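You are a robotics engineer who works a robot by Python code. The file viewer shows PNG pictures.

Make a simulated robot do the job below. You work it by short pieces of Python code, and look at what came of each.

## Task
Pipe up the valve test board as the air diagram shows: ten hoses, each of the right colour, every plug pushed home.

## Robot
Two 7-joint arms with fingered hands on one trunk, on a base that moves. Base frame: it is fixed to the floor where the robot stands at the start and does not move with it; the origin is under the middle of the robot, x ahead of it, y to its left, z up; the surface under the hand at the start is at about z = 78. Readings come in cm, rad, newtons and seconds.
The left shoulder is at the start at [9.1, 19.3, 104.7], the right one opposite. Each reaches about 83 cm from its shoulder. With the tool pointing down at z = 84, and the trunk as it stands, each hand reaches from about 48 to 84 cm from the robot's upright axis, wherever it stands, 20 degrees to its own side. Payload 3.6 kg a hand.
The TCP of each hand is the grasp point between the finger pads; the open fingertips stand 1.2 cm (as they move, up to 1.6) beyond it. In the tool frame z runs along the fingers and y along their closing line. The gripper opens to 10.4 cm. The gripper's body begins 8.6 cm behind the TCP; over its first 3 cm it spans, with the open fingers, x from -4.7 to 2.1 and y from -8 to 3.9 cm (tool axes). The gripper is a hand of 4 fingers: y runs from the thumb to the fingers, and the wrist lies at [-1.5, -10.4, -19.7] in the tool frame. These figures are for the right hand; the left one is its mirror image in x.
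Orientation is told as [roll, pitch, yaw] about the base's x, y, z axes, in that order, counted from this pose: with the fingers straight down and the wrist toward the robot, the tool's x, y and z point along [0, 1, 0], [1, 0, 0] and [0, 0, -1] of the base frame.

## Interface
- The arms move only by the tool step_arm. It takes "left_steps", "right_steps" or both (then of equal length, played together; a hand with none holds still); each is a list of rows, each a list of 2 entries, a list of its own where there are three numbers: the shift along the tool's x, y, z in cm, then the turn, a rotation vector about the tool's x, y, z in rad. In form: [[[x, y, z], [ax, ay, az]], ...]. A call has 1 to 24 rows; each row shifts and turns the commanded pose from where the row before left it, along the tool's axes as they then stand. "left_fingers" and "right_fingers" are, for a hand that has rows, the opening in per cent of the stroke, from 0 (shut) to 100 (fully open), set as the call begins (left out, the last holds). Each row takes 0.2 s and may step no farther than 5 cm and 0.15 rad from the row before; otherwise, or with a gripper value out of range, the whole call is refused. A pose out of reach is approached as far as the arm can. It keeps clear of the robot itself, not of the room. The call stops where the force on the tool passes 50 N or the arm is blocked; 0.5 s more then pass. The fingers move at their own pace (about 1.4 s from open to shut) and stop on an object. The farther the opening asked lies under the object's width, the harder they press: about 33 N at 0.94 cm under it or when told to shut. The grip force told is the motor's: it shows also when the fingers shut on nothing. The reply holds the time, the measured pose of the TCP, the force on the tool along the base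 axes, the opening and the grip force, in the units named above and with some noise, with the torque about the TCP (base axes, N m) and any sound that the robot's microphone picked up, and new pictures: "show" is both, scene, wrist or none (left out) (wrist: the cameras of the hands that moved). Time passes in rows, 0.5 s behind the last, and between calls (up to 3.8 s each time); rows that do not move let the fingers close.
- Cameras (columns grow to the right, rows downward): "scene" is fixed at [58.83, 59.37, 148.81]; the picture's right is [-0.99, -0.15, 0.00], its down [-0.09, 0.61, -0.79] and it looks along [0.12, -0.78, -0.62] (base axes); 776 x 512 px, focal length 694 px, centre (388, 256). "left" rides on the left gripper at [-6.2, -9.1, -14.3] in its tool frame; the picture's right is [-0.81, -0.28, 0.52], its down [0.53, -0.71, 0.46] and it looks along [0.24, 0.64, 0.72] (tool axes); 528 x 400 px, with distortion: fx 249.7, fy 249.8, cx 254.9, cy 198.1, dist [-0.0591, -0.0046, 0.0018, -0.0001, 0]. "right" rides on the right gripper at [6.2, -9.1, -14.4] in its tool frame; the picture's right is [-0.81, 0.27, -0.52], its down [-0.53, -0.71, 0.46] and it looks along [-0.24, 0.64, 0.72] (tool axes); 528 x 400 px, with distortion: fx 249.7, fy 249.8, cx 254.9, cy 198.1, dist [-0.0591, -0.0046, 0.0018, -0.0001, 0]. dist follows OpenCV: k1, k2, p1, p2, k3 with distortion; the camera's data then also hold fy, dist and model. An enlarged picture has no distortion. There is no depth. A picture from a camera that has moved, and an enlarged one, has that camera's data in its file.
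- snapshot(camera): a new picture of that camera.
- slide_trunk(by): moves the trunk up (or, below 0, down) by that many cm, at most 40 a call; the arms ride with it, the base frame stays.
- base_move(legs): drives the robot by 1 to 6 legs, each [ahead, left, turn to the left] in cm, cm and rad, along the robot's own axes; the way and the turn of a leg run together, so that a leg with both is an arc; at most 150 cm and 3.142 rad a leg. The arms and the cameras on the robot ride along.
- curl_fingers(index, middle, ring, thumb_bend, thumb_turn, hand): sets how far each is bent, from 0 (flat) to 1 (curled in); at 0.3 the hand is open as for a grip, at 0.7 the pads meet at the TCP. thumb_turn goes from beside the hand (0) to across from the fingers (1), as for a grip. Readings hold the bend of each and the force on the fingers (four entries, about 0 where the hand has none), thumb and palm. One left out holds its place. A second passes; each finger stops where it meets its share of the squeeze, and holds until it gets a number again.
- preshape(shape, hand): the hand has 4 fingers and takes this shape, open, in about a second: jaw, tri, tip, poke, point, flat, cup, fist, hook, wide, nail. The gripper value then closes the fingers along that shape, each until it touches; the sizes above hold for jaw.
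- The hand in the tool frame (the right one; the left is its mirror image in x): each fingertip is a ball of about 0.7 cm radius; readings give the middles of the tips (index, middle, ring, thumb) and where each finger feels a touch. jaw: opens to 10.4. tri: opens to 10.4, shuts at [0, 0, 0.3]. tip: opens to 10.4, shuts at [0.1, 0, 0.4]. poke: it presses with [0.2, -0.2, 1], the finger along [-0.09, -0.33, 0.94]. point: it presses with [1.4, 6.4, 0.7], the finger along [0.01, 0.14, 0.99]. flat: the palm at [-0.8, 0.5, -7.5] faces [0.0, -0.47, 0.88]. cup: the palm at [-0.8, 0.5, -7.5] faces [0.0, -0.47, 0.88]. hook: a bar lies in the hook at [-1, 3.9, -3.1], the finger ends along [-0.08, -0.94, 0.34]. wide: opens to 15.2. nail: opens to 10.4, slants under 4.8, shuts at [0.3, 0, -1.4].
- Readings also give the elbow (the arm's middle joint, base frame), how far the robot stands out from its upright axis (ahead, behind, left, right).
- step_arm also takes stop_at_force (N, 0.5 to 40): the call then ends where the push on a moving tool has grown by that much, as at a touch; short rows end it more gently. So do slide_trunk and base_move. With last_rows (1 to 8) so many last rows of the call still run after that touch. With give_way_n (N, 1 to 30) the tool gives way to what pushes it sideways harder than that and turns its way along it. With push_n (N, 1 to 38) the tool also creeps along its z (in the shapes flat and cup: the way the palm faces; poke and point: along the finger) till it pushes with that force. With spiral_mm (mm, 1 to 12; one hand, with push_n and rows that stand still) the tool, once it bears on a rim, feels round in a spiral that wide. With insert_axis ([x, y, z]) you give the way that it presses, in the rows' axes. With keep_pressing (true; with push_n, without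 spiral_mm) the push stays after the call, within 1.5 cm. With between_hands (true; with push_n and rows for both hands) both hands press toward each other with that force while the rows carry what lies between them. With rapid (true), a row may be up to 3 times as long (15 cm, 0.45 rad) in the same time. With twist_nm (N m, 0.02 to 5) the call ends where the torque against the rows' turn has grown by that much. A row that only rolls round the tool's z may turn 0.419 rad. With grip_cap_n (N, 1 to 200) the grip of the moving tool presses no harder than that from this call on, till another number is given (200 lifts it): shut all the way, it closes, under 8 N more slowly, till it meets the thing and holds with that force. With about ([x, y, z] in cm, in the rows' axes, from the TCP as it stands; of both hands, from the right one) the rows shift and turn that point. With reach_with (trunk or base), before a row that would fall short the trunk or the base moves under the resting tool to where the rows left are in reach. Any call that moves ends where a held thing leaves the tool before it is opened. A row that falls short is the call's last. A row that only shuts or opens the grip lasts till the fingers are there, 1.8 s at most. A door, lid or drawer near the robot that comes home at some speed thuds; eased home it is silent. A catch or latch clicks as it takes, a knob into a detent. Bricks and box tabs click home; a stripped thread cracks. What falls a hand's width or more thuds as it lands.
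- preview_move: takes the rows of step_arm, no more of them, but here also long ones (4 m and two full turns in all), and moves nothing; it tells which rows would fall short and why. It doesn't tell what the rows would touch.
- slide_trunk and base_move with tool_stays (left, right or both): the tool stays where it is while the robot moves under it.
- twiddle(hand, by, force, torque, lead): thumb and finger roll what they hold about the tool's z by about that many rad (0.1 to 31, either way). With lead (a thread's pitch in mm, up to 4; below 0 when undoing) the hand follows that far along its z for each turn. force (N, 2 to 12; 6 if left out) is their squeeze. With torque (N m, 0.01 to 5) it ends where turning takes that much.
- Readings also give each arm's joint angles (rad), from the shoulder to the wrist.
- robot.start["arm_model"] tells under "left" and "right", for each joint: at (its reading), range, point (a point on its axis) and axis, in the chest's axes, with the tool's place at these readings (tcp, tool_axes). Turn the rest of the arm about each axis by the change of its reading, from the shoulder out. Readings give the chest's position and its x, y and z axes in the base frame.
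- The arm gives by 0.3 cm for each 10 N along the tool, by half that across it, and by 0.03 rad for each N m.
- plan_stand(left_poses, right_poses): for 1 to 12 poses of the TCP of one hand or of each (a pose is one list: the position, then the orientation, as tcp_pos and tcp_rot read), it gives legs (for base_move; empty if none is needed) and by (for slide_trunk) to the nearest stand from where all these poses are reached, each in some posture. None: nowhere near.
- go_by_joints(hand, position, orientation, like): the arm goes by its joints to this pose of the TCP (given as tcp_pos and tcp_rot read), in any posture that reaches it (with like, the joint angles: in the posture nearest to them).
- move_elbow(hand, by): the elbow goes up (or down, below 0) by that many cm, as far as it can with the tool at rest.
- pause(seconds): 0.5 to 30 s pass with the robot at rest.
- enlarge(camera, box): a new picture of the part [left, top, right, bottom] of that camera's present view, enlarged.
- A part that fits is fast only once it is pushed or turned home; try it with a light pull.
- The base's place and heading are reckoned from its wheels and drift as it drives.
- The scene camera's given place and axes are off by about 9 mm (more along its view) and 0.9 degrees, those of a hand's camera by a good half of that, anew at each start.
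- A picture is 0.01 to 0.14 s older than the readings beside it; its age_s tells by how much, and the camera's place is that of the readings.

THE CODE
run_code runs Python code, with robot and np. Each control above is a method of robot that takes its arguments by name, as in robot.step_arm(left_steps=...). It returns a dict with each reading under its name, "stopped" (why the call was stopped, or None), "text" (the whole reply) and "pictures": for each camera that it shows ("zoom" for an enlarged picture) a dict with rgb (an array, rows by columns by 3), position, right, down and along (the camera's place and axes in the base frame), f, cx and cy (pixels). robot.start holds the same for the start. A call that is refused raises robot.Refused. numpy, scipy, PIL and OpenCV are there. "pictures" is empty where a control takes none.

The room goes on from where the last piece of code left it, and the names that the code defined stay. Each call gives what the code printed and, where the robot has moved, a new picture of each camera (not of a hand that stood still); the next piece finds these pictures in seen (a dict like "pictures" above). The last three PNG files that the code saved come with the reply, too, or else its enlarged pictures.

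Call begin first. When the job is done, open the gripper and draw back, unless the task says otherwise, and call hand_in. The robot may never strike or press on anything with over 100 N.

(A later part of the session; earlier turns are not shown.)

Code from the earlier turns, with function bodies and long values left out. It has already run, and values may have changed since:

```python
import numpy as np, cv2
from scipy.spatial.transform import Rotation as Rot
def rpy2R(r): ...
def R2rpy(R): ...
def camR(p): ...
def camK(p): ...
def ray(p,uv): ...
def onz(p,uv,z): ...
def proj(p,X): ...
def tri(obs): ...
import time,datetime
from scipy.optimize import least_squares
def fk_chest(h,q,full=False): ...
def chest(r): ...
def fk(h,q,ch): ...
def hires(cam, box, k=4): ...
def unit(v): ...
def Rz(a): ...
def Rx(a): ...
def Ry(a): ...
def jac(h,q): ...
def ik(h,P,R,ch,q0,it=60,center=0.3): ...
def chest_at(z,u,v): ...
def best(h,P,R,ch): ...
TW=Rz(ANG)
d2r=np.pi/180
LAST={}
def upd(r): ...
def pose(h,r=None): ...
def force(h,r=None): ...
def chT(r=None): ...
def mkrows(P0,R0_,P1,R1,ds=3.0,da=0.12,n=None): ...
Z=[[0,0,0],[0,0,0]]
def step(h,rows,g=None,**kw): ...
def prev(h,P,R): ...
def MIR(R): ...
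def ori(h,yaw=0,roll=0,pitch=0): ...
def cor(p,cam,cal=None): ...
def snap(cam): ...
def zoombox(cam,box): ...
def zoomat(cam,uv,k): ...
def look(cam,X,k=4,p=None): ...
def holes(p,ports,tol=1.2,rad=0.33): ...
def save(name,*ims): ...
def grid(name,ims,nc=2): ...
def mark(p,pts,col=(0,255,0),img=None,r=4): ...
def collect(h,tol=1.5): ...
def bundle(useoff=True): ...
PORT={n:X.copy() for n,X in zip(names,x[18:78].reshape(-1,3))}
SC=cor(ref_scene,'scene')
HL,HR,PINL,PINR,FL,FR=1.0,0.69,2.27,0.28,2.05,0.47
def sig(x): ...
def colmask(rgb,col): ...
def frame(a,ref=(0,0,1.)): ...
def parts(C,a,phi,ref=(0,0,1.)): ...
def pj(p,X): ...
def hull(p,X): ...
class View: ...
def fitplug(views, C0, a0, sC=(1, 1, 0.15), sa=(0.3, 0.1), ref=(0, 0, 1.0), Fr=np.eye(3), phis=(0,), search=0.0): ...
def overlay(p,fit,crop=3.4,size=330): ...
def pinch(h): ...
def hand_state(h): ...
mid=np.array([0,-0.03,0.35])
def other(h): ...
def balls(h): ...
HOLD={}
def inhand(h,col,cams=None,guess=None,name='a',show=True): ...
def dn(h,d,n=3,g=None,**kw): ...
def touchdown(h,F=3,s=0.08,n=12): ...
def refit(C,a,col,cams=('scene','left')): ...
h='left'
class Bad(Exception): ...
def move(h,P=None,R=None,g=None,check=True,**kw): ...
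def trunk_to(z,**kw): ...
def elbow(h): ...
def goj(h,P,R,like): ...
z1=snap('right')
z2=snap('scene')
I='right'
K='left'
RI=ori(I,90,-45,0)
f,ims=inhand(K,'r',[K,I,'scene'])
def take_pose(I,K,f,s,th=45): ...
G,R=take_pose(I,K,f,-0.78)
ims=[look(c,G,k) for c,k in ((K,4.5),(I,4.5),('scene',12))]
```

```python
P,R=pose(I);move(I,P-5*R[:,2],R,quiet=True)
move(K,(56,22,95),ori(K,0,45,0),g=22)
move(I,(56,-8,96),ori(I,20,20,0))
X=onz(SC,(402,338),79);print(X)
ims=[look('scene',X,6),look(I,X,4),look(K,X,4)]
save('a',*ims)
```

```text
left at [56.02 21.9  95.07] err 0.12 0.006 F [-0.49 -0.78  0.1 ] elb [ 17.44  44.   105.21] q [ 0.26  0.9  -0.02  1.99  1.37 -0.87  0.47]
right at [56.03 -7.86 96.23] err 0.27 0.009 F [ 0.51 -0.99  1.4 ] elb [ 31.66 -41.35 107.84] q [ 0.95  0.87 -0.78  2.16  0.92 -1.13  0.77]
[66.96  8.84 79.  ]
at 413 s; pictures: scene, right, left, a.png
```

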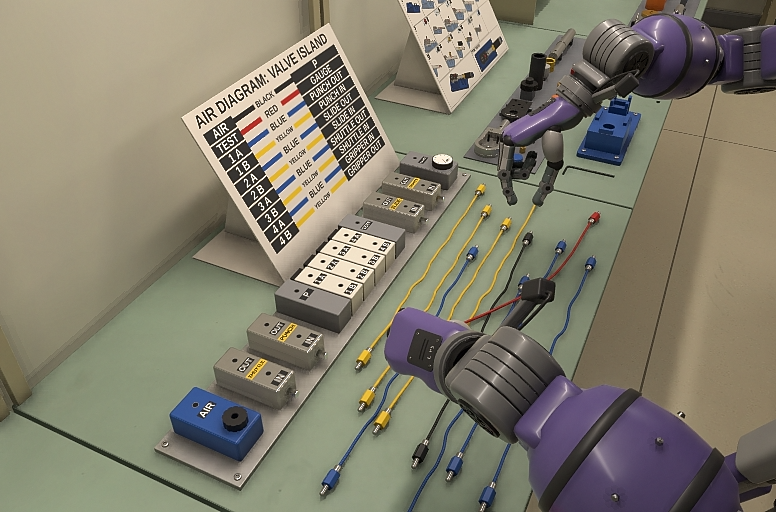

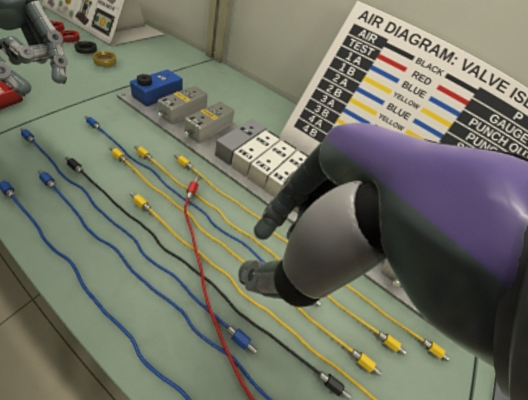

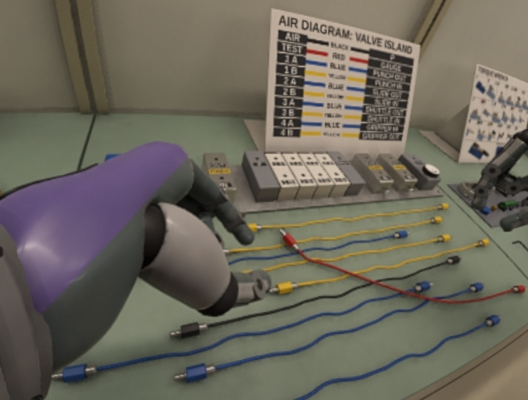

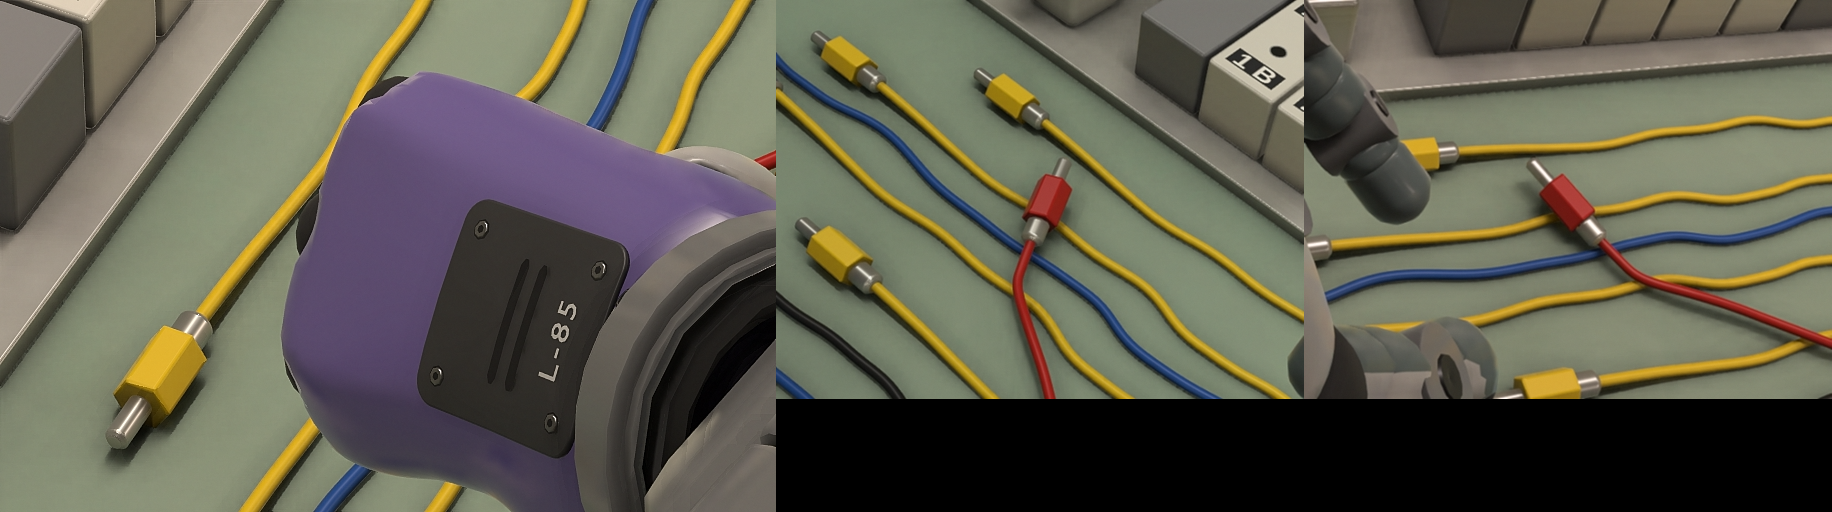

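```python
zI,zK=ims[1],ims[2]
C,e=tri([(zI,(1050-776,197)),(zK,(1567-1304,202))]);T,e2=tri([(zI,(1063-776,160)),(zK,(1531-1304,161))]);print(C,e,T,e2)
f=fitplug([View(zI,'r',C),View(zK,'r',C)],C,T-C,sC=(.5,.5,.5),sa=(.3,.3),phis=(0,.5));print(f)
h=K
upd(robot.preshape(shape='nail',hand=h));step(h,[Z],g=17);hand_state(h)
def pickR(a):
    x=unit(a*[1,1,0]);z=np.array([0,0,-1.]);return np.array([x,np.cross(z,x),z]).T
midn=np.array([-0.27,-0.1,-1.42])
R=pickR(f['a']);G=f['C']+1.72*f['a']
move(h,G+[0,0,4]-R@midn,R,fix=1)
zs=[look(c,f['C'],k) for c,k in ((K,4.5),(I,6))]
f=fitplug([View(z,'r',C,balls=balls(h) if 0 else ()) for z in zs],f['C'],f['a'],sC=(.3,.3,.3),sa=(.1,.1),phis=(f['phi'],));print(f)
save('a',*[overlay(z,f) for z in zs])
```

```text
[67.05  8.7  78.97] [0.18897139044859812, 0.18897139044858674] [68.9   9.67 79.23] [0.05000494232052924, 0.05000494232052286]
{'C': array([66.98,  8.69, 78.8 ]), 'a': array([0.89, 0.43, 0.14]), 'phi': np.float64(0.10929281756557069), 'ref': (0, 0, 1.0), 'score': np.float64(3.419344101703769)}
left pinch [55.87 22.76 96.22] w 1.83 gf 0.0 ff [0.1, 0.0, 0.0, 0.0, 0.1, 0.0] F [ 0.01 -0.02 -0.14] tips [-0.27, 1.44, -1.44] [-0.17, -1.72, -1.49]
left at [68.74  9.44 81.42] err 0.22 0.010 F [ 0.22 -0.04 -0.1 ] elb [ 38.52  29.03 104.12] q [ 1.08  0.37 -0.74  1.11  1.17 -1.07 -0.83]
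{'C': array([66.9 ,  8.78, 78.65]), 'a': array([0.89, 0.43, 0.17]), 'phi': np.float64(0.44704329302309886), 'ref': (0, 0, 1.0), 'score': np.float64(3.16071681212933)}
at 420 s; pictures: scene, left, a.png
```

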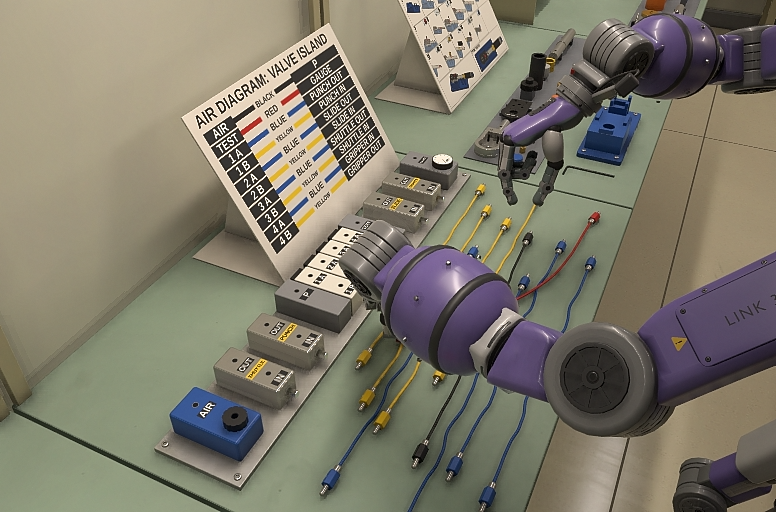

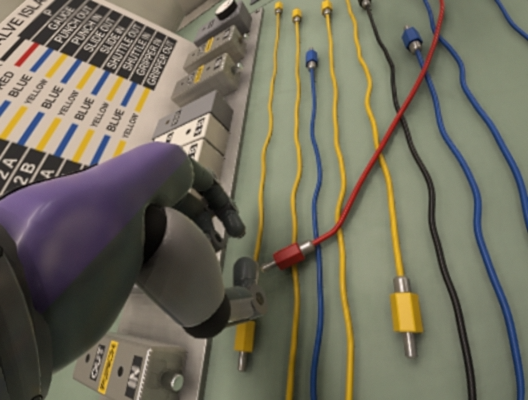

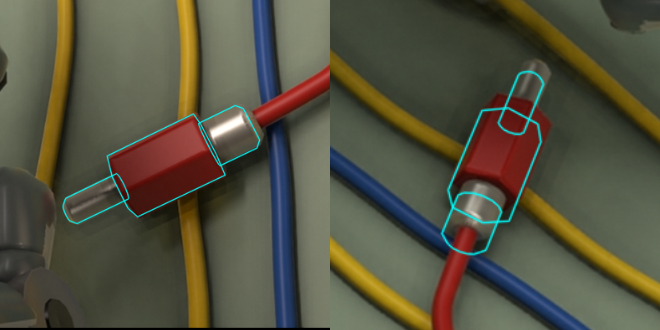

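```python
def chk(c,ns):
    p=snap(c)
    for n in ns:
        z=look(c,PORT[n],2.5,p);o=holes(z,PORT,0.9)
        if o: print(c,n,len(o),np.mean([(v-proj(z,PORT[k]))/z['f']*((PORT[k]-z['position'])@z['along']) for k,v in o.items()],0),z['raw']['position'],z['raw']['along'].tolist())
chk('right',['1B','1B','1B','1B','SHUTTLE_IN']);chk('left',['4B','4B','4B','GRIPPER_IN']);chk('scene',['1A','SHUTTLE_IN'])
save('a',np.zeros((8,8,3),np.uint8))
```

```text
right 1B 7 [ 0.14 -0.11] [ 42.22 -23.53 111.79] [0.6416, 0.0559, -0.765]
right 1B 7 [ 0.14 -0.11] [ 42.22 -23.53 111.79] [0.6416, 0.0559, -0.765]
right 1B 7 [ 0.14 -0.11] [ 42.22 -23.53 111.79] [0.6416, 0.0559, -0.765]
right 1B 7 [ 0.14 -0.11] [ 42.22 -23.53 111.79] [0.6416, 0.0559, -0.765]
right SHUTTLE_IN 4 [ 0.14 -0.11] [ 42.22 -23.53 111.79] [0.6416, 0.0559, -0.765]
left 4B 5 [ 0.02 -0.  ] [60.77 -3.01 95.71] [0.3456, -0.5985, -0.7228]
left 4B 5 [0.02 0.  ] [60.77 -3.01 95.71] [0.3456, -0.5985, -0.7228]
left 4B 5 [ 0.02 -0.  ] [60.77 -3.01 95.71] [0.3456, -0.5985, -0.7228]
left GRIPPER_IN 7 [ 0.02 -0.02] [60.77 -3.01 95.71] [0.3456, -0.5985, -0.7228]
scene 1A 15 [-0.02 -0.03] [ 58.83  59.37 148.81] [0.115, -0.7796, -0.6156]
scene SHUTTLE_IN 8 [-0.02 -0.03] [ 58.83  59.37 148.81] [0.115, -0.7796, -0.6156]
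at 420 s; pictures: a.png
```

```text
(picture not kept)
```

```python
open('/workdir/lib.py','a').write('''
MOUNT={}
for _h in ('left','right'):
    _p=robot.start['pictures'][_h];_R=rpy2R(robot.start[_h+'_tcp_rot']);_u,_s,_v=np.linalg.svd(camR(_p))
    MOUNT[_h]=(_R.T@(np.array(_p['position'])-np.array(robot.start[_h+'_tcp_pos'])),_R.T@_u@_v)
_cor=cor
def cor(p,cam,cal=None):
    if cam!='scene' and cal is None:
        R=rpy2R(LAST[cam+'_tcp_rot']);Rc=R@MOUNT[cam][1];p=dict(p)
        p.update(position=np.array(LAST[cam+'_tcp_pos'])+R@MOUNT[cam][0],right=Rc[:,0],down=Rc[:,1],along=Rc[:,2])
    return _cor(p,cam,cal)
def settle(n=3,verbose=False):
    rs=[dict(LAST)]
    for i in range(n): rs.append(dict(upd(robot.pause(seconds=0.5))))
    for h in ('left','right'):
        P=np.array([r[h+'_tcp_pos'] for r in rs]);Rs=Rot.from_euler('xyz',[r[h+'_tcp_rot'] for r in rs])
        if verbose: print(h,P.std(0),(Rs*Rs.mean().inv()).as_rotvec().std(0)*1000,P[0]-P[1:].mean(0))
        LAST[h+'_tcp_pos']=P.mean(0).tolist();LAST[h+'_tcp_rot']=Rs.mean().as_euler('xyz').tolist()
''')
# reload only the new part
src=open('/workdir/lib.py').read();exec(src[src.index('MOUNT={}'):])
print(MOUNT)
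settle(8,True)
chk('right',['1B','SHUTTLE_IN']);chk('left',['4B','GRIPPER_IN'])
zs=[look(c,f['C'],k) for c,k in ((K,4.5),(I,6))]
f=fitplug([View(z,'r',C) for z in zs],f['C'],f['a'],sC=(.3,.3,.3),sa=(.1,.1),phis=(0,0.5));print(f)
save('a',*[overlay(z,f) for z in zs])
```

```text
{'left': (array([ -6.16,  -9.09, -14.35]), array([[-0.81,  0.53,  0.24],
       [-0.28, -0.71,  0.64],
       [ 0.52,  0.45,  0.73]])), 'right': (array([  6.09,  -8.91, -14.35]), array([[-0.81, -0.53, -0.24],
       [ 0.28, -0.71,  0.64],
       [-0.52,  0.46,  0.73]]))}
left [0. 0. 0.] [0.61 1.23 0.47] [ 0.   -0.    0.01]
right [0. 0. 0.] [0. 0. 0.] [-0.01  0.01  0.  ]
right 1B 7 [ 0.03 -0.15] [ 42.43 -23.68 111.85] [0.6386177041404631, 0.061659234938282174, -0.7670499114824213]
right SHUTTLE_IN 4 [ 0.04 -0.15] [ 42.43 -23.68 111.85] [0.6386177041404631, 0.061659234938282174, -0.7670499114824213]
left 4B 5 [0.07 0.16] [60.9  -3.1  95.74] [0.3436959711057077, -0.5960266757369468, -0.725689521252491]
left GRIPPER_IN 7 [0.08 0.17] [60.9  -3.1  95.74] [0.3436959711057077, -0.5960266757369468, -0.725689521252491]
{'C': array([66.94,  8.86, 78.82]), 'a': array([0.89, 0.43, 0.17]), 'phi': np.float64(0.4681742831428075), 'ref': (0, 0, 1.0), 'score': np.float64(3.3502762906124506)}
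at 424 s; pictures: scene, a.png
```

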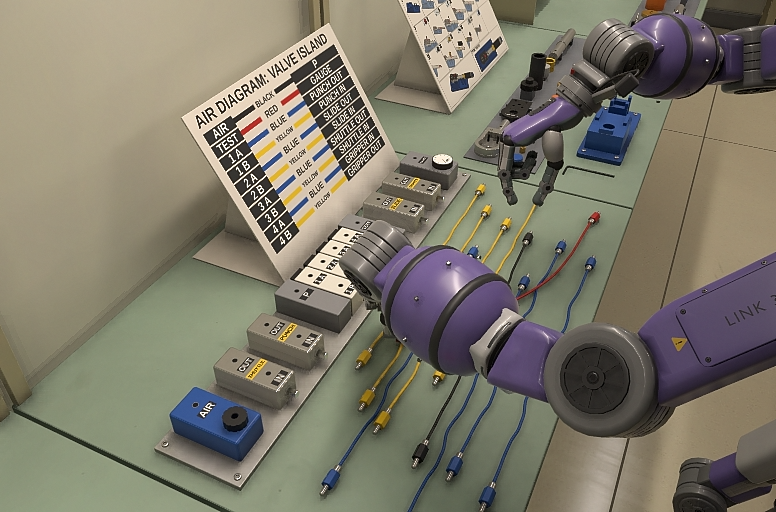

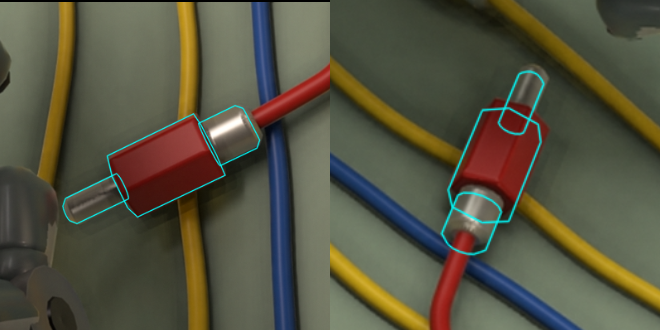

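```python
s=open('/workdir/lib.py').read();s=s[:s.index('MOUNT={}')];open('/workdir/lib.py','w').write(s)
cor=_cor
np.set_printoptions(precision=4)
for c in ('left','right'):
    r=robot.snapshot(camera=c);p=r['pictures'][c];print([k for k in r if 'tcp' in k])
    Rr=rpy2R(LAST[c+'_tcp_rot'])
    print(c,Rr.T@(p['position']-np.array(LAST[c+'_tcp_pos'])),MOUNT[c][0],Rot.from_matrix(MOUNT[c][1].T@Rr.T@camR(p)).as_rotvec())
    P,R,_=fk(c,LAST[c+'_joint angles'],chest(LAST));print(' fk',P-LAST[c+'_tcp_pos'],Rot.from_matrix(R.T@Rr).as_rotvec())
np.set_printoptions(precision=2)
```

```text
[]
left [ -6.2698  -9.2017 -14.3238] [ -6.1609  -9.0918 -14.3491] [ 0.003  -0.0033 -0.0021]
 fk [ 0.0695 -0.0085  0.0957] [ 0.0015 -0.0006 -0.0001]
[]
right [  6.2191  -9.0926 -14.2419] [  6.0911  -8.9061 -14.35  ] [ 0.0012  0.0068 -0.0006]
 fk [-0.0164  0.1204 -0.0568] [0.001  0.0017 0.0006]
at 424 s; pictures: none, as the robot has not moved
```

```python
open('/workdir/lib.py','a').write('''
try: MS
except NameError: MS=[]
_FX=np.diag([-1,1,1.])
def logmount(h,p,r):
    R=rpy2R(r[h+'_tcp_rot']);u,s,v=np.linalg.svd(camR(p));t=R.T@(np.array(p['position'])-np.array(r[h+'_tcp_pos']));M=R.T@u@v
    if h=='left': t=_FX@t;M=_FX@M@_FX
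    if not any(np.allclose(t,m[0],atol=0.012) for m in MS[-4:]): MS.append((t,M))
def mount(h):
    t=np.mean([m[0] for m in MS],0);M=Rot.from_matrix([m[1] for m in MS]).mean().as_matrix()
    return (t,M) if h=='right' else (_FX@t,_FX@M@_FX)
def snap(cam):
    p=robot.snapshot(camera=cam)['pictures'][cam]
    if cam!='scene': logmount(cam,p,LAST)
    return cor(p,cam)
def posec(h,p=None):
    p=(p or snap(h))['raw'];t,M=mount(h);u,s,v=np.linalg.svd(camR(p));R=u@v@M.T
    return TW.T@(np.array(p['position'])-R@t),TW.T@R
def rel(h,frm,P,R,ds=1.0,da=0.1,g=None,tail=0,**kw):
    rows=mkrows(frm[0],frm[1],np.array(P,float),R,ds,da)+[Z]*tail
    r=step(h,rows,g,**kw)
    if r['stopped']: print('STOP',h,r['stopped'][:110])
    return r
''')
src=open('/workdir/lib.py').read();exec(src[src.index('try: MS'):])
for c in ('left','right'): logmount(c,robot.start['pictures'][c],robot.start);snap(c)
print(mount('right'))
zs=[look(c,f['C'],k) for c,k in ((K,4.5),(I,6))]
C=np.array([66.95,8.75,78.9])
f=fitplug([View(zs[0],'r',C),View(zs[1],'r',C,w=0.4)],C,f['a'],sC=(.3,.3,.08),sa=(.1,.1),phis=(0,0.5));print(f)
R=pickR(f['a']);G=f['C']+1.75*f['a'];print(G)
rel(h,posec(h,zs[0]),G+[0,0,0.05]-R@midn,R,ds=0.5,stop_at_force=3);hand_state(h)
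y0=look(h,G,5);z0=look(I,G,7)
save('a',mark(y0,[G]),z0)
```

```text
(array([  6.19,  -9.07, -14.32]), array([[-0.81, -0.53, -0.24],
       [ 0.28, -0.71,  0.65],
       [-0.52,  0.46,  0.72]]))
{'C': array([66.84,  8.84, 78.82]), 'a': array([0.89, 0.43, 0.16]), 'phi': np.float64(0.7600650545230276), 'ref': (0, 0, 1.0), 'score': np.float64(2.45221359572545)}
[68.38  9.6  79.1 ]
left pinch [68.5   9.2  79.28] w 1.83 gf 0.1 ff [0.0, 0.0, 0.0, 0.0, 0.0, 0.0] F [-0.09  0.29  0.6 ] tips [-0.31, 1.63, -1.44] [-0.22, -1.61, -1.52]
at 426 s; pictures: scene, left, a.png
```

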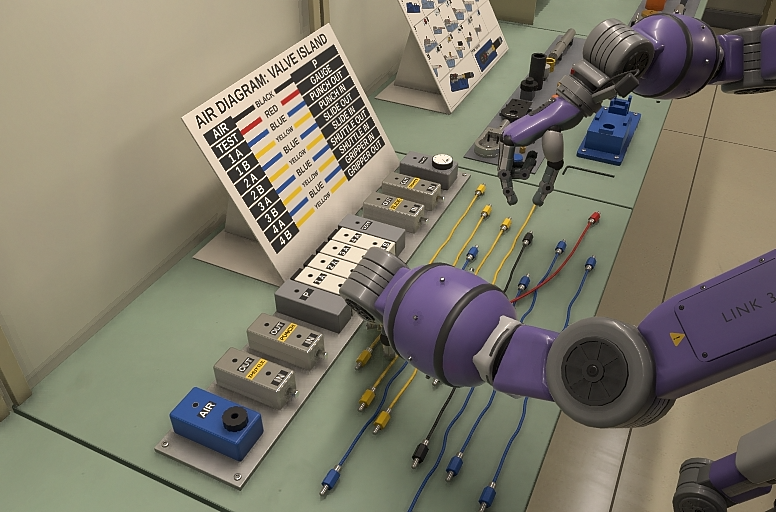

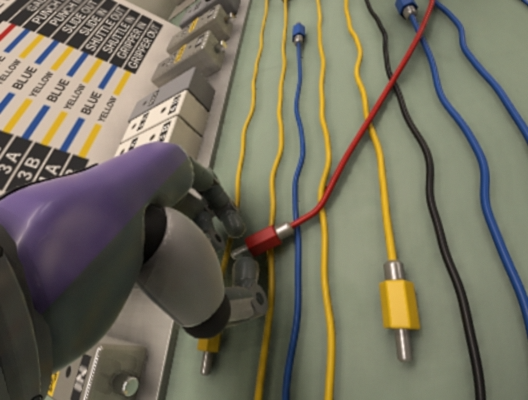

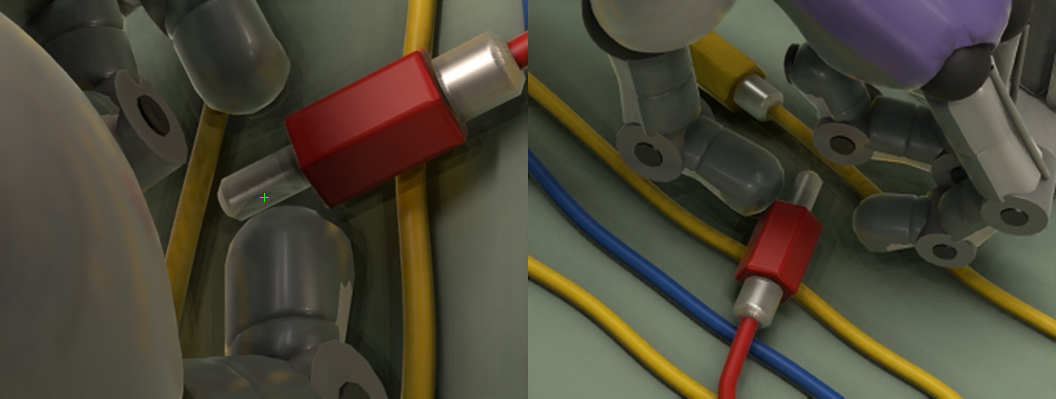

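```python
open('/workdir/lib.py','a').write('''
def posem(h):
    # mean of the reading and the camera-derived pose
    P1,R1=pose(h);P2,R2=posec(h)
    return (P1+P2)/2,Rot.from_matrix([R1,R2]).mean().as_matrix()
def servo(h,X,R,pt,n=3,tol=0.08,ds=1.0,v=False,**kw):
    # bring the tool point pt to X
    for i in range(n+1):
        P,Rr=posem(h);e=np.array(X)-(P+Rr@pt);ea=np.linalg.norm(Rot.from_matrix(Rr.T@R).as_rotvec())
        if v: print('  servo e',e,'%.3f'%ea,'cam-read',posec(h)[0]-pose(h)[0])
        if (np.linalg.norm(e)<tol and ea<0.02) or i==n: break
        Rt=R if ea>0.012 else Rr
        k=1.0 if np.linalg.norm(e)>0.5 else 0.8
        r=rel(h,(P,Rr),P+Rr@pt+k*e-Rt@pt,Rt,ds=ds,**kw)
        if r['stopped']: break
    return e
''')
src=open('/workdir/lib.py').read();exec(src[src.index('def posem'):])
midn=np.array([-0.27,0,-1.45])
servo(h,G+[0,0,0.05],R,midn,v=True);hand_state(h)
y0=look(h,G,5);z0=look(I,G,7)
r=step(h,[Z]*8,g=0,grip_cap_n=8);hand_state(h);print(r.get(h+'_touch'),r['stopped'])
y1=look(h,G,5);z1=look(I,G,7)
r=dn(h,(0,0,0.6),0);r=dn(h,(0,0,0.6),0);r=dn(h,(0,0,0.8),3);hand_state(h);print(r.get(h+'_touch'),r['stopped'])
r=upd(robot.pause(seconds=8));hand_state(h);print(r.get(h+'_touch'))
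y2=look(h,pinch(h),5);z2=look(I,pinch(h),7)
grid('a',[y0,y1,y2,z0,z1,z2],3)
```

```text
servo e [-0.06  0.39 -0.09] 0.005 cam-read [-0.11  0.   -0.02]
  servo e [ 0.26 -0.03  0.07] 0.004 cam-read [-0.09  0.03 -0.02]
  servo e [-0.19  0.03 -0.06] 0.003 cam-read [0.03 0.13 0.08]
  servo e [ 0.02 -0.03  0.04] 0.003 cam-read [-0.12 -0.01 -0.06]
left pinch [68.43  9.62 79.17] w 1.83 gf 0.0 ff [0.1, 0.0, 0.1, 0.1, 0.1, 0.0] F [ 0.73  0.01 -0.7 ] tips [-0.31, 1.63, -1.44] [-0.22, -1.61, -1.52]
left pinch [68.31  9.83 79.14] w 0.08 gf 7.8 ff [5.6, 0.0, 0.0, 0.0, 5.6, 0.0] F [ 0.11 -0.16 -0.01] tips [-0.41, 0.53, -1.33] [-0.18, -0.97, -1.56]
[[-0.35, 0.13, -1.73], None, None, [-0.26, -0.32, -1.84]] None
left pinch [68.2   9.72 81.29] w 0.09 gf 3.3 ff [3.1, 0.1, 0.0, 0.0, 2.8, 0.0] F [-0.1  -0.14  0.04] tips [-0.37, 0.63, -1.48] [-0.25, -1.04, -1.56]
[[-0.44, 0.11, -1.59], None, None, [-0.36, -0.34, -1.66]] None
left pinch [68.16  9.73 81.25] w 0.0 gf 3.6 ff [0.1, 0.1, 0.0, 0.0, 0.1, 0.0] F [ 0.07 -0.01 -0.2 ] tips [-0.39, 0.3, -1.43] [-0.25, -0.79, -1.53]
None
at 440 s; pictures: scene, left, a.png
```

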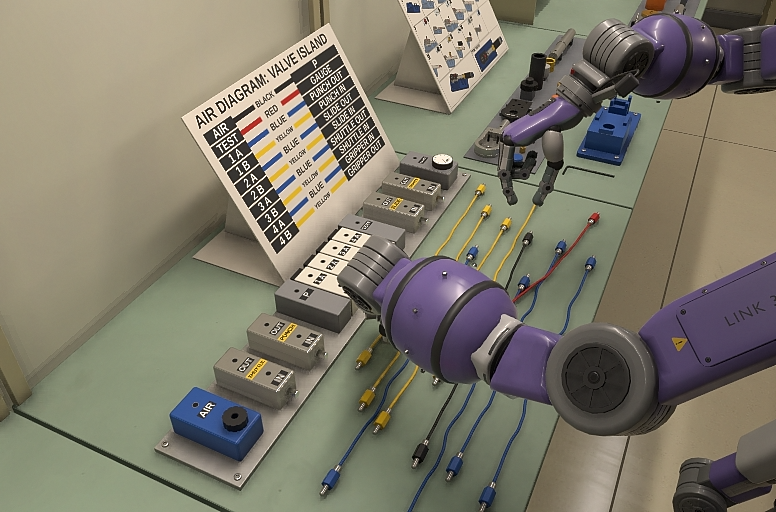

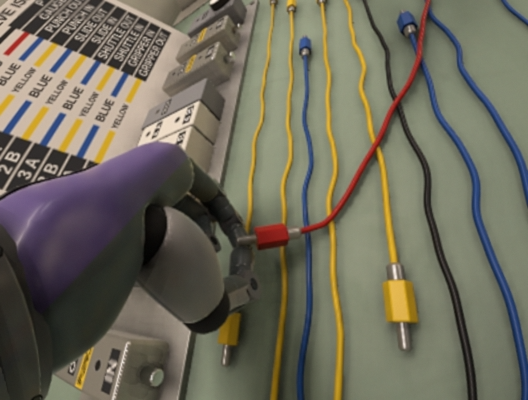

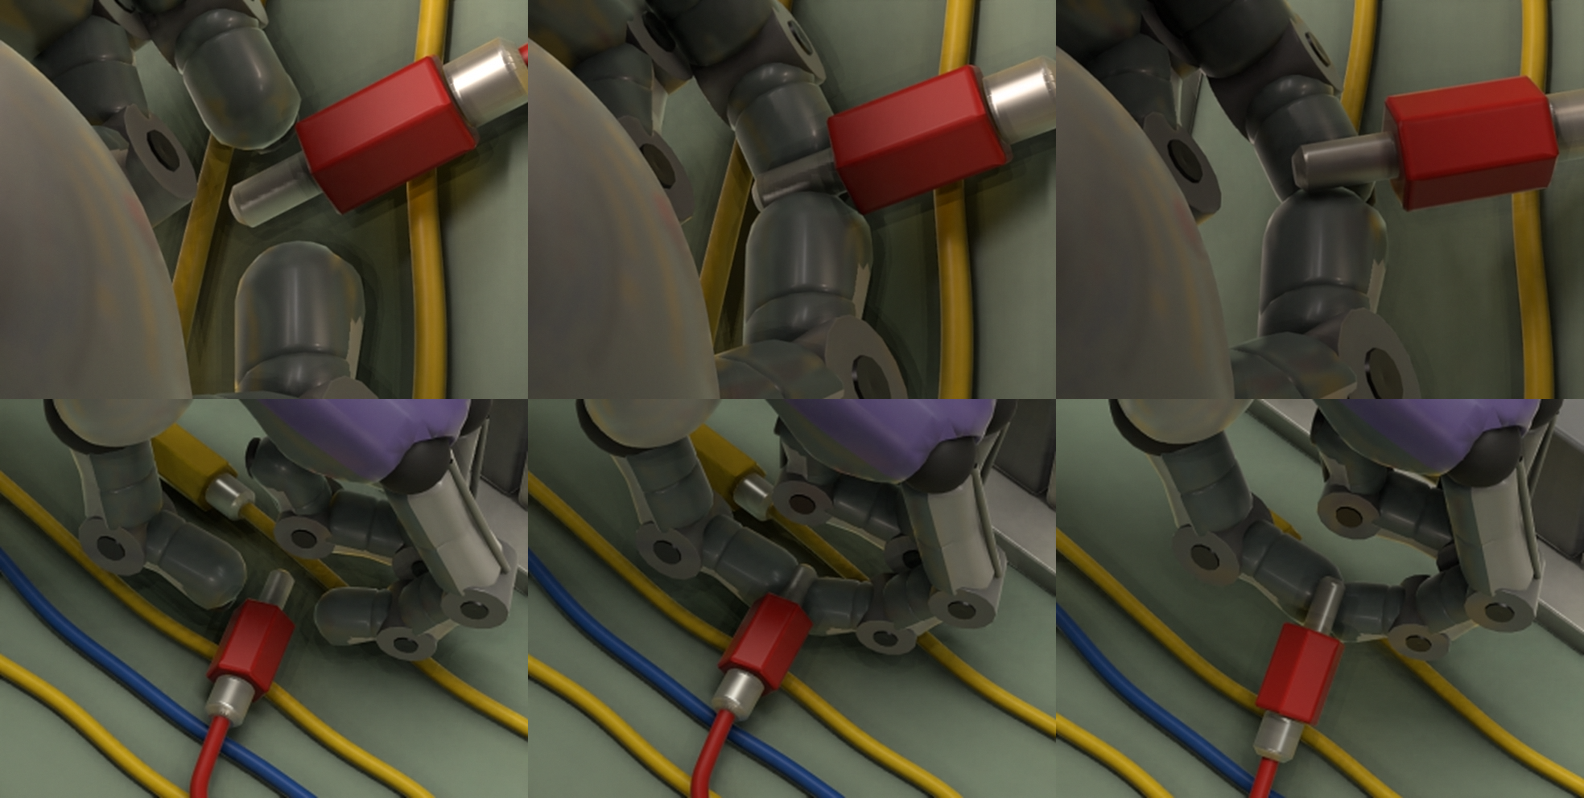

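```python
dn(h,(0,0,-1.0),0);dn(h,(0,0,-1.0),0);step(h,[Z],g=20);dn(h,(0,0,1.5),0);dn(h,(0,0,2.5),0)
open('/workdir/lib.py','a').write('''
def edgepts(p,C,a,phi,ref):
    # 3D points (in plug coordinates) on visible outline edges, with their tangents
    a,e1,e2=frame(a,ref);B=np.array([e1,e2,a]).T;o=B.T@(p['position']-C);out=[]
    t=phi+np.arange(6)*np.pi/3;Vx=HR*np.c_[np.cos(t),np.sin(t)];Nn=np.c_[np.cos(t+np.pi/6),np.sin(t+np.pi/6)]
    vis=Nn@o[:2]>0.6
    for i in range(6):
        if vis[i]!=vis[i-1]:
            for s in np.linspace(-.85,.85,9): out.append(([*Vx[i],s],[0,0,1],0))
        j=(i+1)%6
        for s in (1,-1):
            cap=o[2]*s>1
            if vis[i]!=cap:
                for k in (.25,.5,.75): out.append(([*(Vx[i]*k+Vx[j]*(1-k)),s*HL],[*(Vx[j]-Vx[i]),0],0))
    th=np.arctan2(o[1],o[0])
    for r,s0,s1,idx in ((PINR,1.15,PINL-.15,1),(FR,-1.15,-FL+.15,2)):
        for sg in (1,-1):
            for s in np.linspace(s0,s1,6): out.append(([r*np.cos(th+sg*np.pi/2),r*np.sin(th+sg*np.pi/2),s],[0,0,1],idx))
        se=PINL if idx==1 else -FL
        base=th+(np.pi if o[2]*np.sign(se)>abs(se) else 0)
        for dt in (-.6,-.2,.2,.6):
            tt=base+dt;out.append(([(r-.06)*np.cos(tt),(r-.06)*np.sin(tt),se-np.sign(se)*.03],[-np.sin(tt),np.cos(tt),0],idx))
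    return np.array([x[0] for x in out],float),np.array([x[1] for x in out],float),np.array([x[2] for x in out])
def refine(views,f,C0,a0,sC,sa,Fr=np.eye(3),sv=0.003,wins=(0.3,0.22,0.15,0.1,0.08,0.06)):
    ref=f['ref'];C=f['C'].copy();a=f['a'].copy();phi=f['phi'];nv=len(views);off=np.zeros((nv,2));a0,f1,f2=frame(a0,ref);sC=np.array(sC,float)
    for v in views:
        if not hasattr(v,'F'):
            g=np.log(v.p['rgb'].astype(np.float32)+20);g=np.dstack([g.mean(2),2*(g[...,0]-g[...,1]),1.2*(g[...,2]-g[...,1])])
            v.F=cv2.GaussianBlur(np.dstack([g,colmask(v.p['rgb'],v.col)]),(0,0),max(0.7,0.02*v.sc))
    def world(L,C,a,dphi=0):
        a,e1,e2=frame(a,ref);return C+L@Rz(dphi).T@np.array([e1,e2,a])
    for win in wins:
        M=[]
        for k,v in enumerate(views):
            L,T,idx=edgepts(v.p,C,a,phi,ref);q=pj(v.p,world(L,C,a))+off[k];t=pj(v.p,world(L+T*.01,C,a))+off[k]-q
            n=t[:,::-1]*[1,-1];n/=np.linalg.norm(n,axis=1)[:,None]+1e-9
            H=[hull(v.p,X)+off[k].astype(np.float32) for X in parts(C,a,phi,ref)];front=1 if a@(v.p['position']-C)>0 else 2
            cen=np.array([H[i].mean(0) for i in idx]);n*=np.sign(((q-cen)*n).sum(1))[:,None]
            ok=np.ones(len(q),bool);Hh,Ww=v.occ.shape
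            for i,(x,y) in enumerate(q):
                if not(3<x<Ww-3 and 3<y<Hh-3) or v.occ[int(y),int(x)]: ok[i]=False
                elif idx[i]==0 and cv2.pointPolygonTest(H[front],(float(x),float(y)),True)>-1: ok[i]=False
                elif idx[i] not in (0,front) and cv2.pointPolygonTest(H[0],(float(x),float(y)),True)>-1: ok[i]=False
            ds=np.linspace(-win,win,41)*v.sc;dd=max(1.0,0.03*v.sc)
            def smp(d):
                g=(q[:,None,:]+n[:,None,:]*(ds+d)[None,:,None]).astype(np.float32);return cv2.remap(v.F,g[...,0],g[...,1],cv2.INTER_LINEAR,borderMode=cv2.BORDER_REPLICATE)
            D=smp(dd)-smp(-dd);G=np.linalg.norm(D[...,:3],axis=2);G=G/(G+0.3)
            G=np.where((idx==0)[:,None],np.maximum(-D[...,3],0)*(0.6 if v.col!='k' else 0.3)+G*(0.4 if v.col!='k' else 0.7),G)
            S=G*np.exp(-0.5*(ds/(0.9*win*v.sc))**2);j=S.argmax(1);st=G[np.arange(len(j)),j]
            ok&=(st>0.2)&(j>0)&(j<40)
            M.append((L[ok],idx[ok],q[ok]+n[ok]*ds[j][ok,None],n[ok],np.minimum(st[ok]/0.5,1)))
        aa,e1,e2=frame(a,ref)
        def res(x,only=False):
            Cn=C+x[:3];an=unit(a+e1*x[3]+e2*x[4]);out=[]
            for k,(v,(L,idx,q,n,w)) in enumerate(zip(views,M)):
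                if len(L)==0: out.append(np.zeros(0));continue
                X=np.where((idx==0)[:,None],world(L,Cn,an,x[5]),world(L,Cn,an))
                out.append(((pj(v.p,X)+x[6+2*k:8+2*k]*v.p['f']-q)*n).sum(1)/v.sc/0.06*w)
            if only: return out
            r=np.concatenate(out);s=win/0.06*0.3;r=np.sign(r)*s*np.sqrt(np.log1p((r/s)**2))
            return np.r_[r,Fr.T@(Cn-C0)/sC,an@f1/sa[0],an@f2/sa[1],x[5]/0.3,x[6:]/np.repeat([sv if v.p['cam']!='scene' else 0.0007 for v in views],2)/np.r_[[.2,.2],np.ones(2*nv-2)]]
        x=least_squares(res,np.r_[np.zeros(6),(off/np.array([v.p['f'] for v in views])[:,None]).ravel()],x_scale=np.r_[1,1,1,.5,.5,1,np.ones(2*nv)*.02],max_nfev=12).x
        rr=res(x,True)
        C=C+x[:3];a=unit(a+e1*x[3]+e2*x[4]);phi+=x[5];off=x[6:].reshape(-1,2)*np.array([v.p['f'] for v in views])[:,None]
    inl=[float((m[4]*(np.abs(r/np.maximum(m[4],1e-3))<0.6)).sum()) for r,m in zip(rr,M)]
    return dict(C=C,a=a,phi=phi,ref=ref,inl=np.round(inl),off=np.array([np.linalg.norm(o)/v.sc for o,v in zip(off,views)]),score=f['score'])
def fit2(zs,col,C0,a0,sC=(1,1,0.15),sa=(0.3,0.1),ref=(0,0,1.),Fr=np.eye(3),phis=(0,),search=0,bl=()):
    C0=np.array(C0,float);vs=[View(z,col,C0,balls=bl) for z in zs]
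    for v in vs: v.col=col
    f=fitplug(vs,C0,a0,sC,sa,ref,Fr,phis[:1],search);o=[]
    for ph in phis:
        for st in (f,dict(f,C=C0,a=unit(a0))):
            o.append(refine(vs,dict(st,phi=ph),C0,a0,sC,sa,Fr))
    def q(g): return g['inl'].sum()+8*sum(v.score(parts(g['C'],g['a'],g['phi'],ref),g['a'],0.09,0) for v in vs)
    return max(o,key=q)
def pf(f): return 'C %s a %s phi %.2f inl %s off %s'%(f['C'],f['a'],f['phi'],f['inl'],f['off'])
''')
src=open('/workdir/lib.py').read();exec(src[src.index('def edgepts'):])
C=np.array([66.9,8.8,79.0]);zs=[look(c,C,k) for c,k in ((K,4.5),(I,6))]
t=time.time();f=fit2(zs,'r',C,f['a'],sC=(1,1,.5),sa=(.4,.3),phis=(0,.35,.7),search=0.8);print(pf(f),time.time()-t)
save('a',*[overlay(z,f) for z in zs])
```

```text
C [66.7   8.98 79.  ] a [0.94 0.31 0.12] phi 0.52 inl [52. 52.] off [0.   0.08] 8.924728155136108
at 444 s; pictures: scene, left, a.png
```

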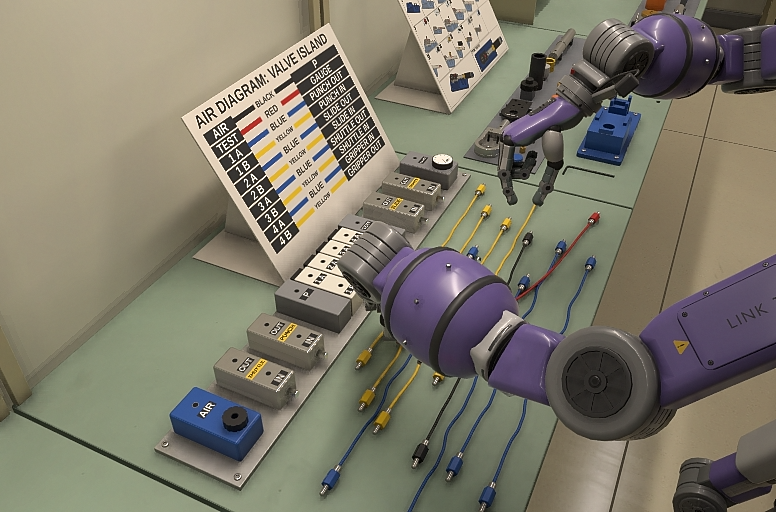

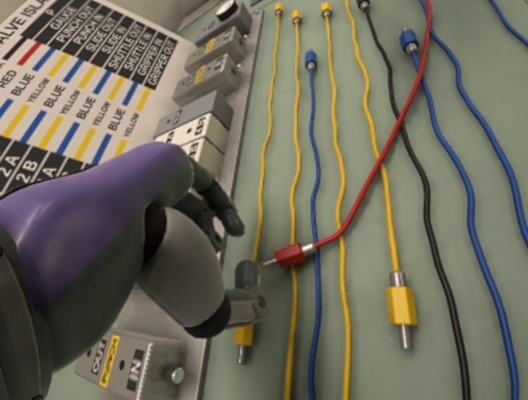

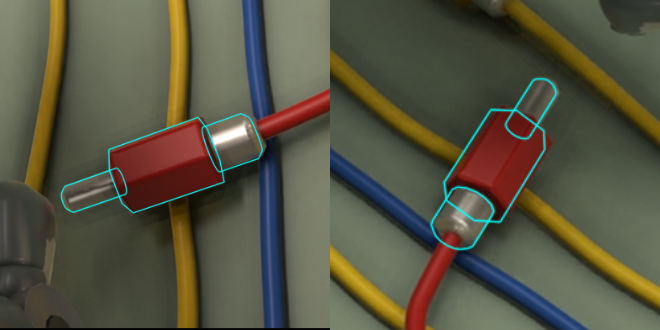

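```python
move(K,pose(K)[0]+[-3,6,8],None)
move(K,(60,30,94),ori(K,0,25,0))
def tiltR(h,a,th=45):
    # option A: index side up at the pick
    a=unit(a);up=unit(np.array([0,0,1.])-a*a[2]);z=np.cos(th*d2r)*a-np.sin(th*d2r)*up
    x=(np.sin(th*d2r)*a+np.cos(th*d2r)*up)*(1 if h=='right' else -1)
    return np.array([x,np.cross(z,x),z]).T
h='right';R=tiltR(h,f['a'],48);G=f['C']+0.35*f['a']
mid=np.array([0,0,0.35])
print(prev(h,G-R@mid,R)['text'])
move(h,G-R@mid-6*R[:,2],R,g=18)
zs=[look(c,f['C'],k) for c,k in ((h,4.5),('left',6))]
f=fit2(zs,'r',f['C'],f['a'],sC=(.5,.5,.3),sa=(.2,.2),phis=(0,.5),bl=balls(h));print(pf(f))
save('a',*[overlay(z,f) for z in zs],*zs)
```

```text
left at [65.55 15.91 89.7 ] err 0.14 0.002 F [-0.04 -0.22  0.  ] elb [ 35.52  36.49 106.13] q [ 1.05  0.62 -0.66  1.46  1.27 -1.24 -0.7 ]
left at [60.1  30.01 94.04] err 0.11 0.006 F [ 0.22 -0.04  0.3 ] elb [ 21.53  45.92 108.85] q [ 0.47  1.02 -0.15  1.85  1.21 -0.96  0.42]
every row is in reach
right fingertips at the last pose, as now bent (base frame): [[67.0, -12.6, 79.0], [62.5, -10.6, 81.6], [60.8, -10.3, 81.0], [66.8, -9.2, 79.0]]
right at [62.73  7.5  83.36] err 0.30 0.007 F [ 0.87 -0.46 -0.1 ] elb [ 27.63 -11.22  96.54] q [ 0.64 -0.18 -0.94  1.31 -0.89 -1.49  2.54]
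C [66.55  9.04 79.01] a [0.94 0.31 0.12] phi 0.56 inl [41. 54.] off [0.   0.09]
at 450 s; pictures: scene, right, left, a.png
```

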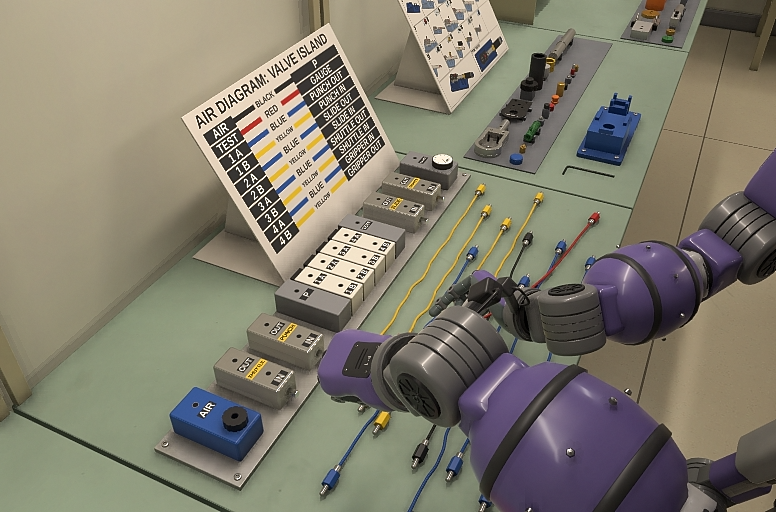

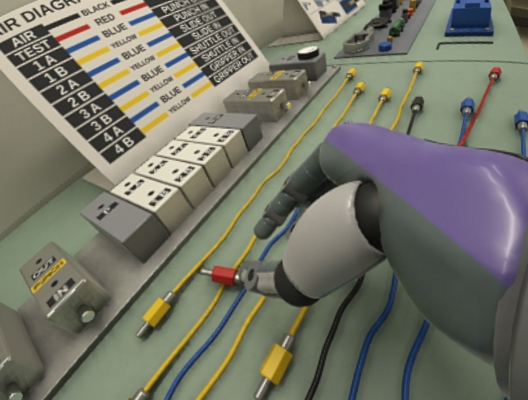

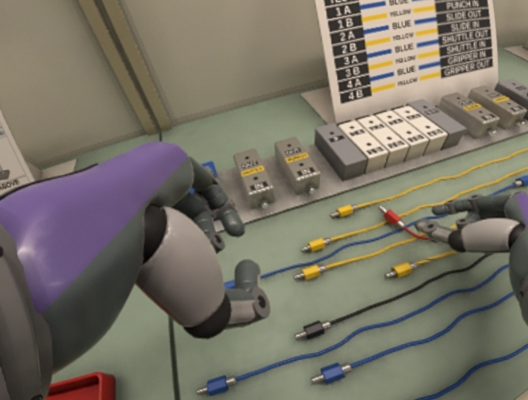

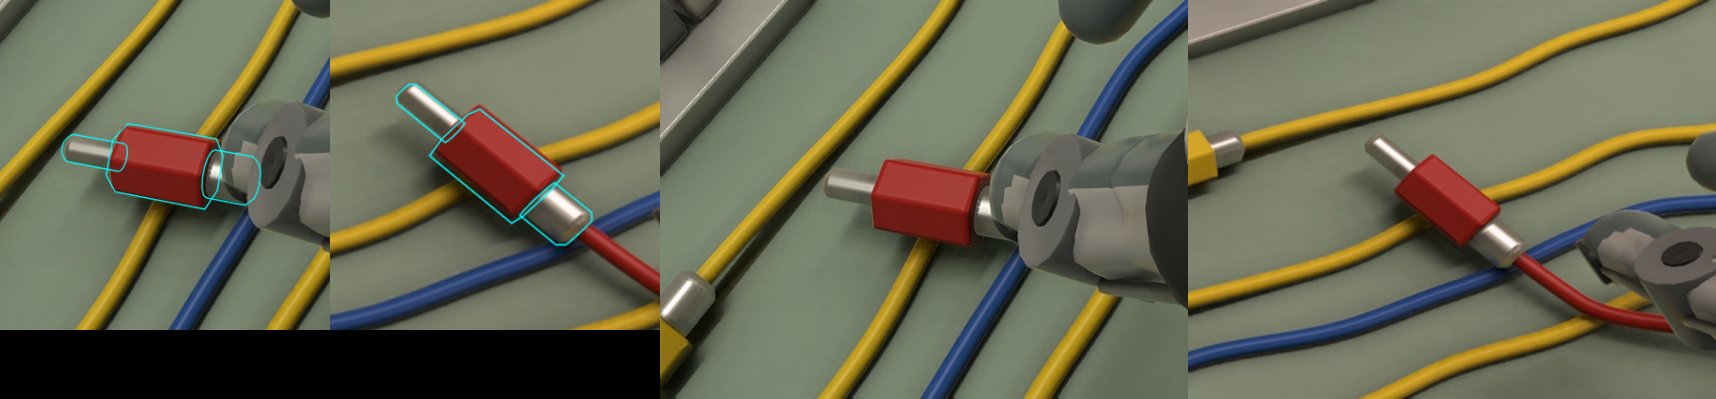

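```python
R=tiltR(h,f['a'],48);G=f['C']+0.3*f['a']
servo(h,G+[0,0,1.3],R,mid,n=2,tol=0.15)
servo(h,G+[0,0,0.05],R,mid,n=3,ds=0.3,v=True,stop_at_force=3);hand_state(h)
y0=look(h,G,5)
r=step(h,[Z]*8,g=0,grip_cap_n=20);hand_state(h);print(r.get(h+'_touch'),r['stopped'])
y1=look(h,G,5)
r=dn(h,(0,0,0.6),0);r=dn(h,(0,0,0.6),0);r=dn(h,(0,0,0.8),3);hand_state(h);print(r.get(h+'_touch'),r['stopped'])
r=upd(robot.pause(seconds=8));hand_state(h);print(r.get(h+'_touch'))
y2=look(h,pinch(h),5);z2=look('left',pinch(h),7)
grid('a',[y0,y1,y2,z2],4)
```

```text
servo e [ 0.   -0.08 -1.33] 0.003 cam-read [ 0.04 -0.09  0.01]
  servo e [0.09 0.09 0.12] 0.004 cam-read [-0.04  0.04 -0.01]
  servo e [ 0.   -0.06 -0.03] 0.003 cam-read [ 0.31 -0.11  0.11]
right pinch [66.66  9.27 79.1 ] w 1.59 gf 0.0 ff [0.0, 0.0, 0.0, 0.0, 0.0, 0.0] F [-0.21 -0.69  2.1 ] tips [-0.02, 1.68, 0.33] [0.05, -1.71, 0.32]
right pinch [66.7   9.57 79.08] w 0.33 gf 20.2 ff [19.7, 0.0, 0.0, 0.1, 19.6, 0.0] F [0.08 0.74 2.52] tips [0.09, 0.84, 0.38] [0.01, -1.32, 0.42]
[[0.26, 0.48, 0.33], None, None, [0.04, -0.84, 0.5]] None
right pinch [66.59  9.35 80.87] w 0.28 gf 20.0 ff [20.1, 0.0, 0.1, 0.0, 20.3, 0.0] F [-0.03  0.38 -0.11] tips [0.2, 0.71, 0.4] [-0.63, -1.19, 0.28]
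[[0.02, 0.44, 0.27], None, None, [-0.48, -0.79, 0.45]] None
right pinch [66.58  9.37 80.86] w 0.28 gf 20.4 ff [20.1, 0.1, 0.0, 0.0, 20.2, 0.0] F [ 0.01  0.11 -0.23] tips [0.2, 0.71, 0.4] [-0.63, -1.19, 0.28]
[[0.0, 0.45, 0.26], None, None, [-0.56, -0.76, 0.37]]
at 467 s; pictures: scene, right
```

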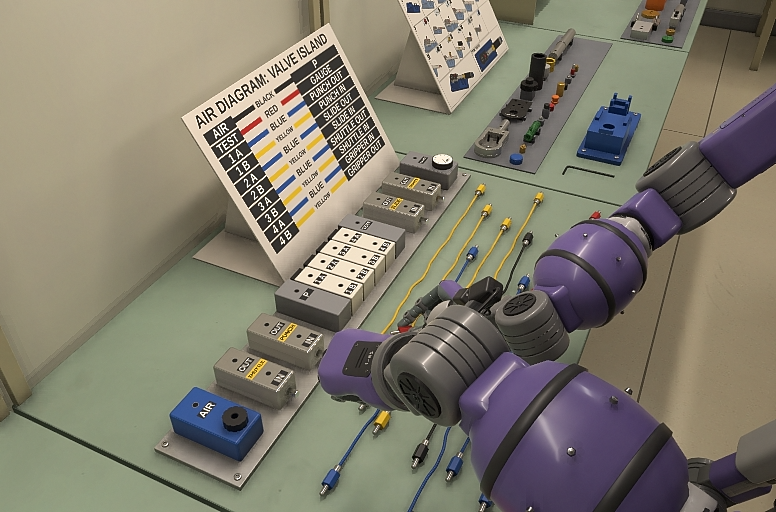

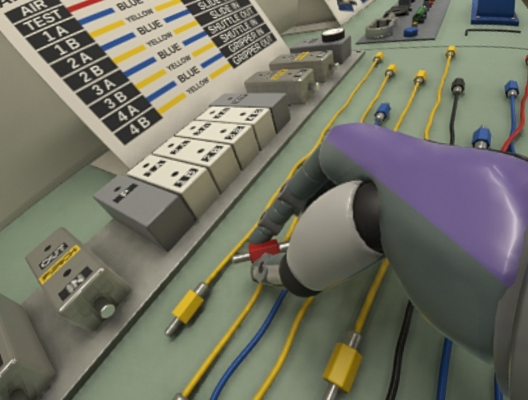

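```python
save('b',y0,y1,y2,z2)
r=step(h,[Z]*5,g=0,grip_cap_n=10);hand_state(h);print(r.get(h+'_touch'))
open('/workdir/lib.py','a').write('''
def inhand(h,col,cams=None,guess=None,show='a',sa=(0.3,0.3),sC=(0.4,0.15,0.4)):
    p=snap(h);P,R=posec(h,p);s=1 if h=='right' else -1
    Ct,at=guess or HOLD[h]
    C=P+R@Ct;a=R@at;cams=cams or [h,'scene']
    zs=[look(c,C,{'scene':10,h:4.5}.get(c,7),p if c==h else None) for c in cams]
    f=fit2(zs,col,C,a,sC=sC,sa=sa,ref=R[:,1],Fr=R,phis=(0,0.52),bl=balls(h))
    Ct=R.T@(f['C']-P);at=R.T@f['a'];HOLD[h]=(Ct,at)
    print('inhand C',Ct,'a',at,'theta %.1f'%(np.arctan2(s*at[0],at[2])/d2r),'tip',Ct+PINL*at,'phi %.2f'%f['phi'],f['inl'],f['off'])
    ims=[overlay(z,f) for z in zs]
    if show: save(show,*ims)
    return f,ims
''')
src=open('/workdir/lib.py').read();exec(src[src.rindex('def inhand'):])
HOLD[h]=(np.array([-0.3,-0.2,0.2]),unit([0.7,-0.25,0.66]))
f,ims=inhand(h,'r',[h,'left'],show='c')
```

```text
right pinch [66.7   9.41 80.89] w 0.14 gf 10.0 ff [11.5, 0.0, 0.0, 0.0, 11.6, 0.1] F [-0.17 -0.07 -0.21] tips [0.37, 0.79, 0.53] [-0.59, -1.28, 0.3]
[[0.17, 0.37, 0.36], None, None, [-0.35, -0.76, 0.41]]
inhand C [ 0.03 -0.02 -0.08] a [ 0.49 -0.52  0.7 ] theta 34.7 tip [ 1.15 -1.22  1.53] phi 0.30 [32. 36.] [0.   0.06]
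at 468 s; pictures: scene, c.png
```

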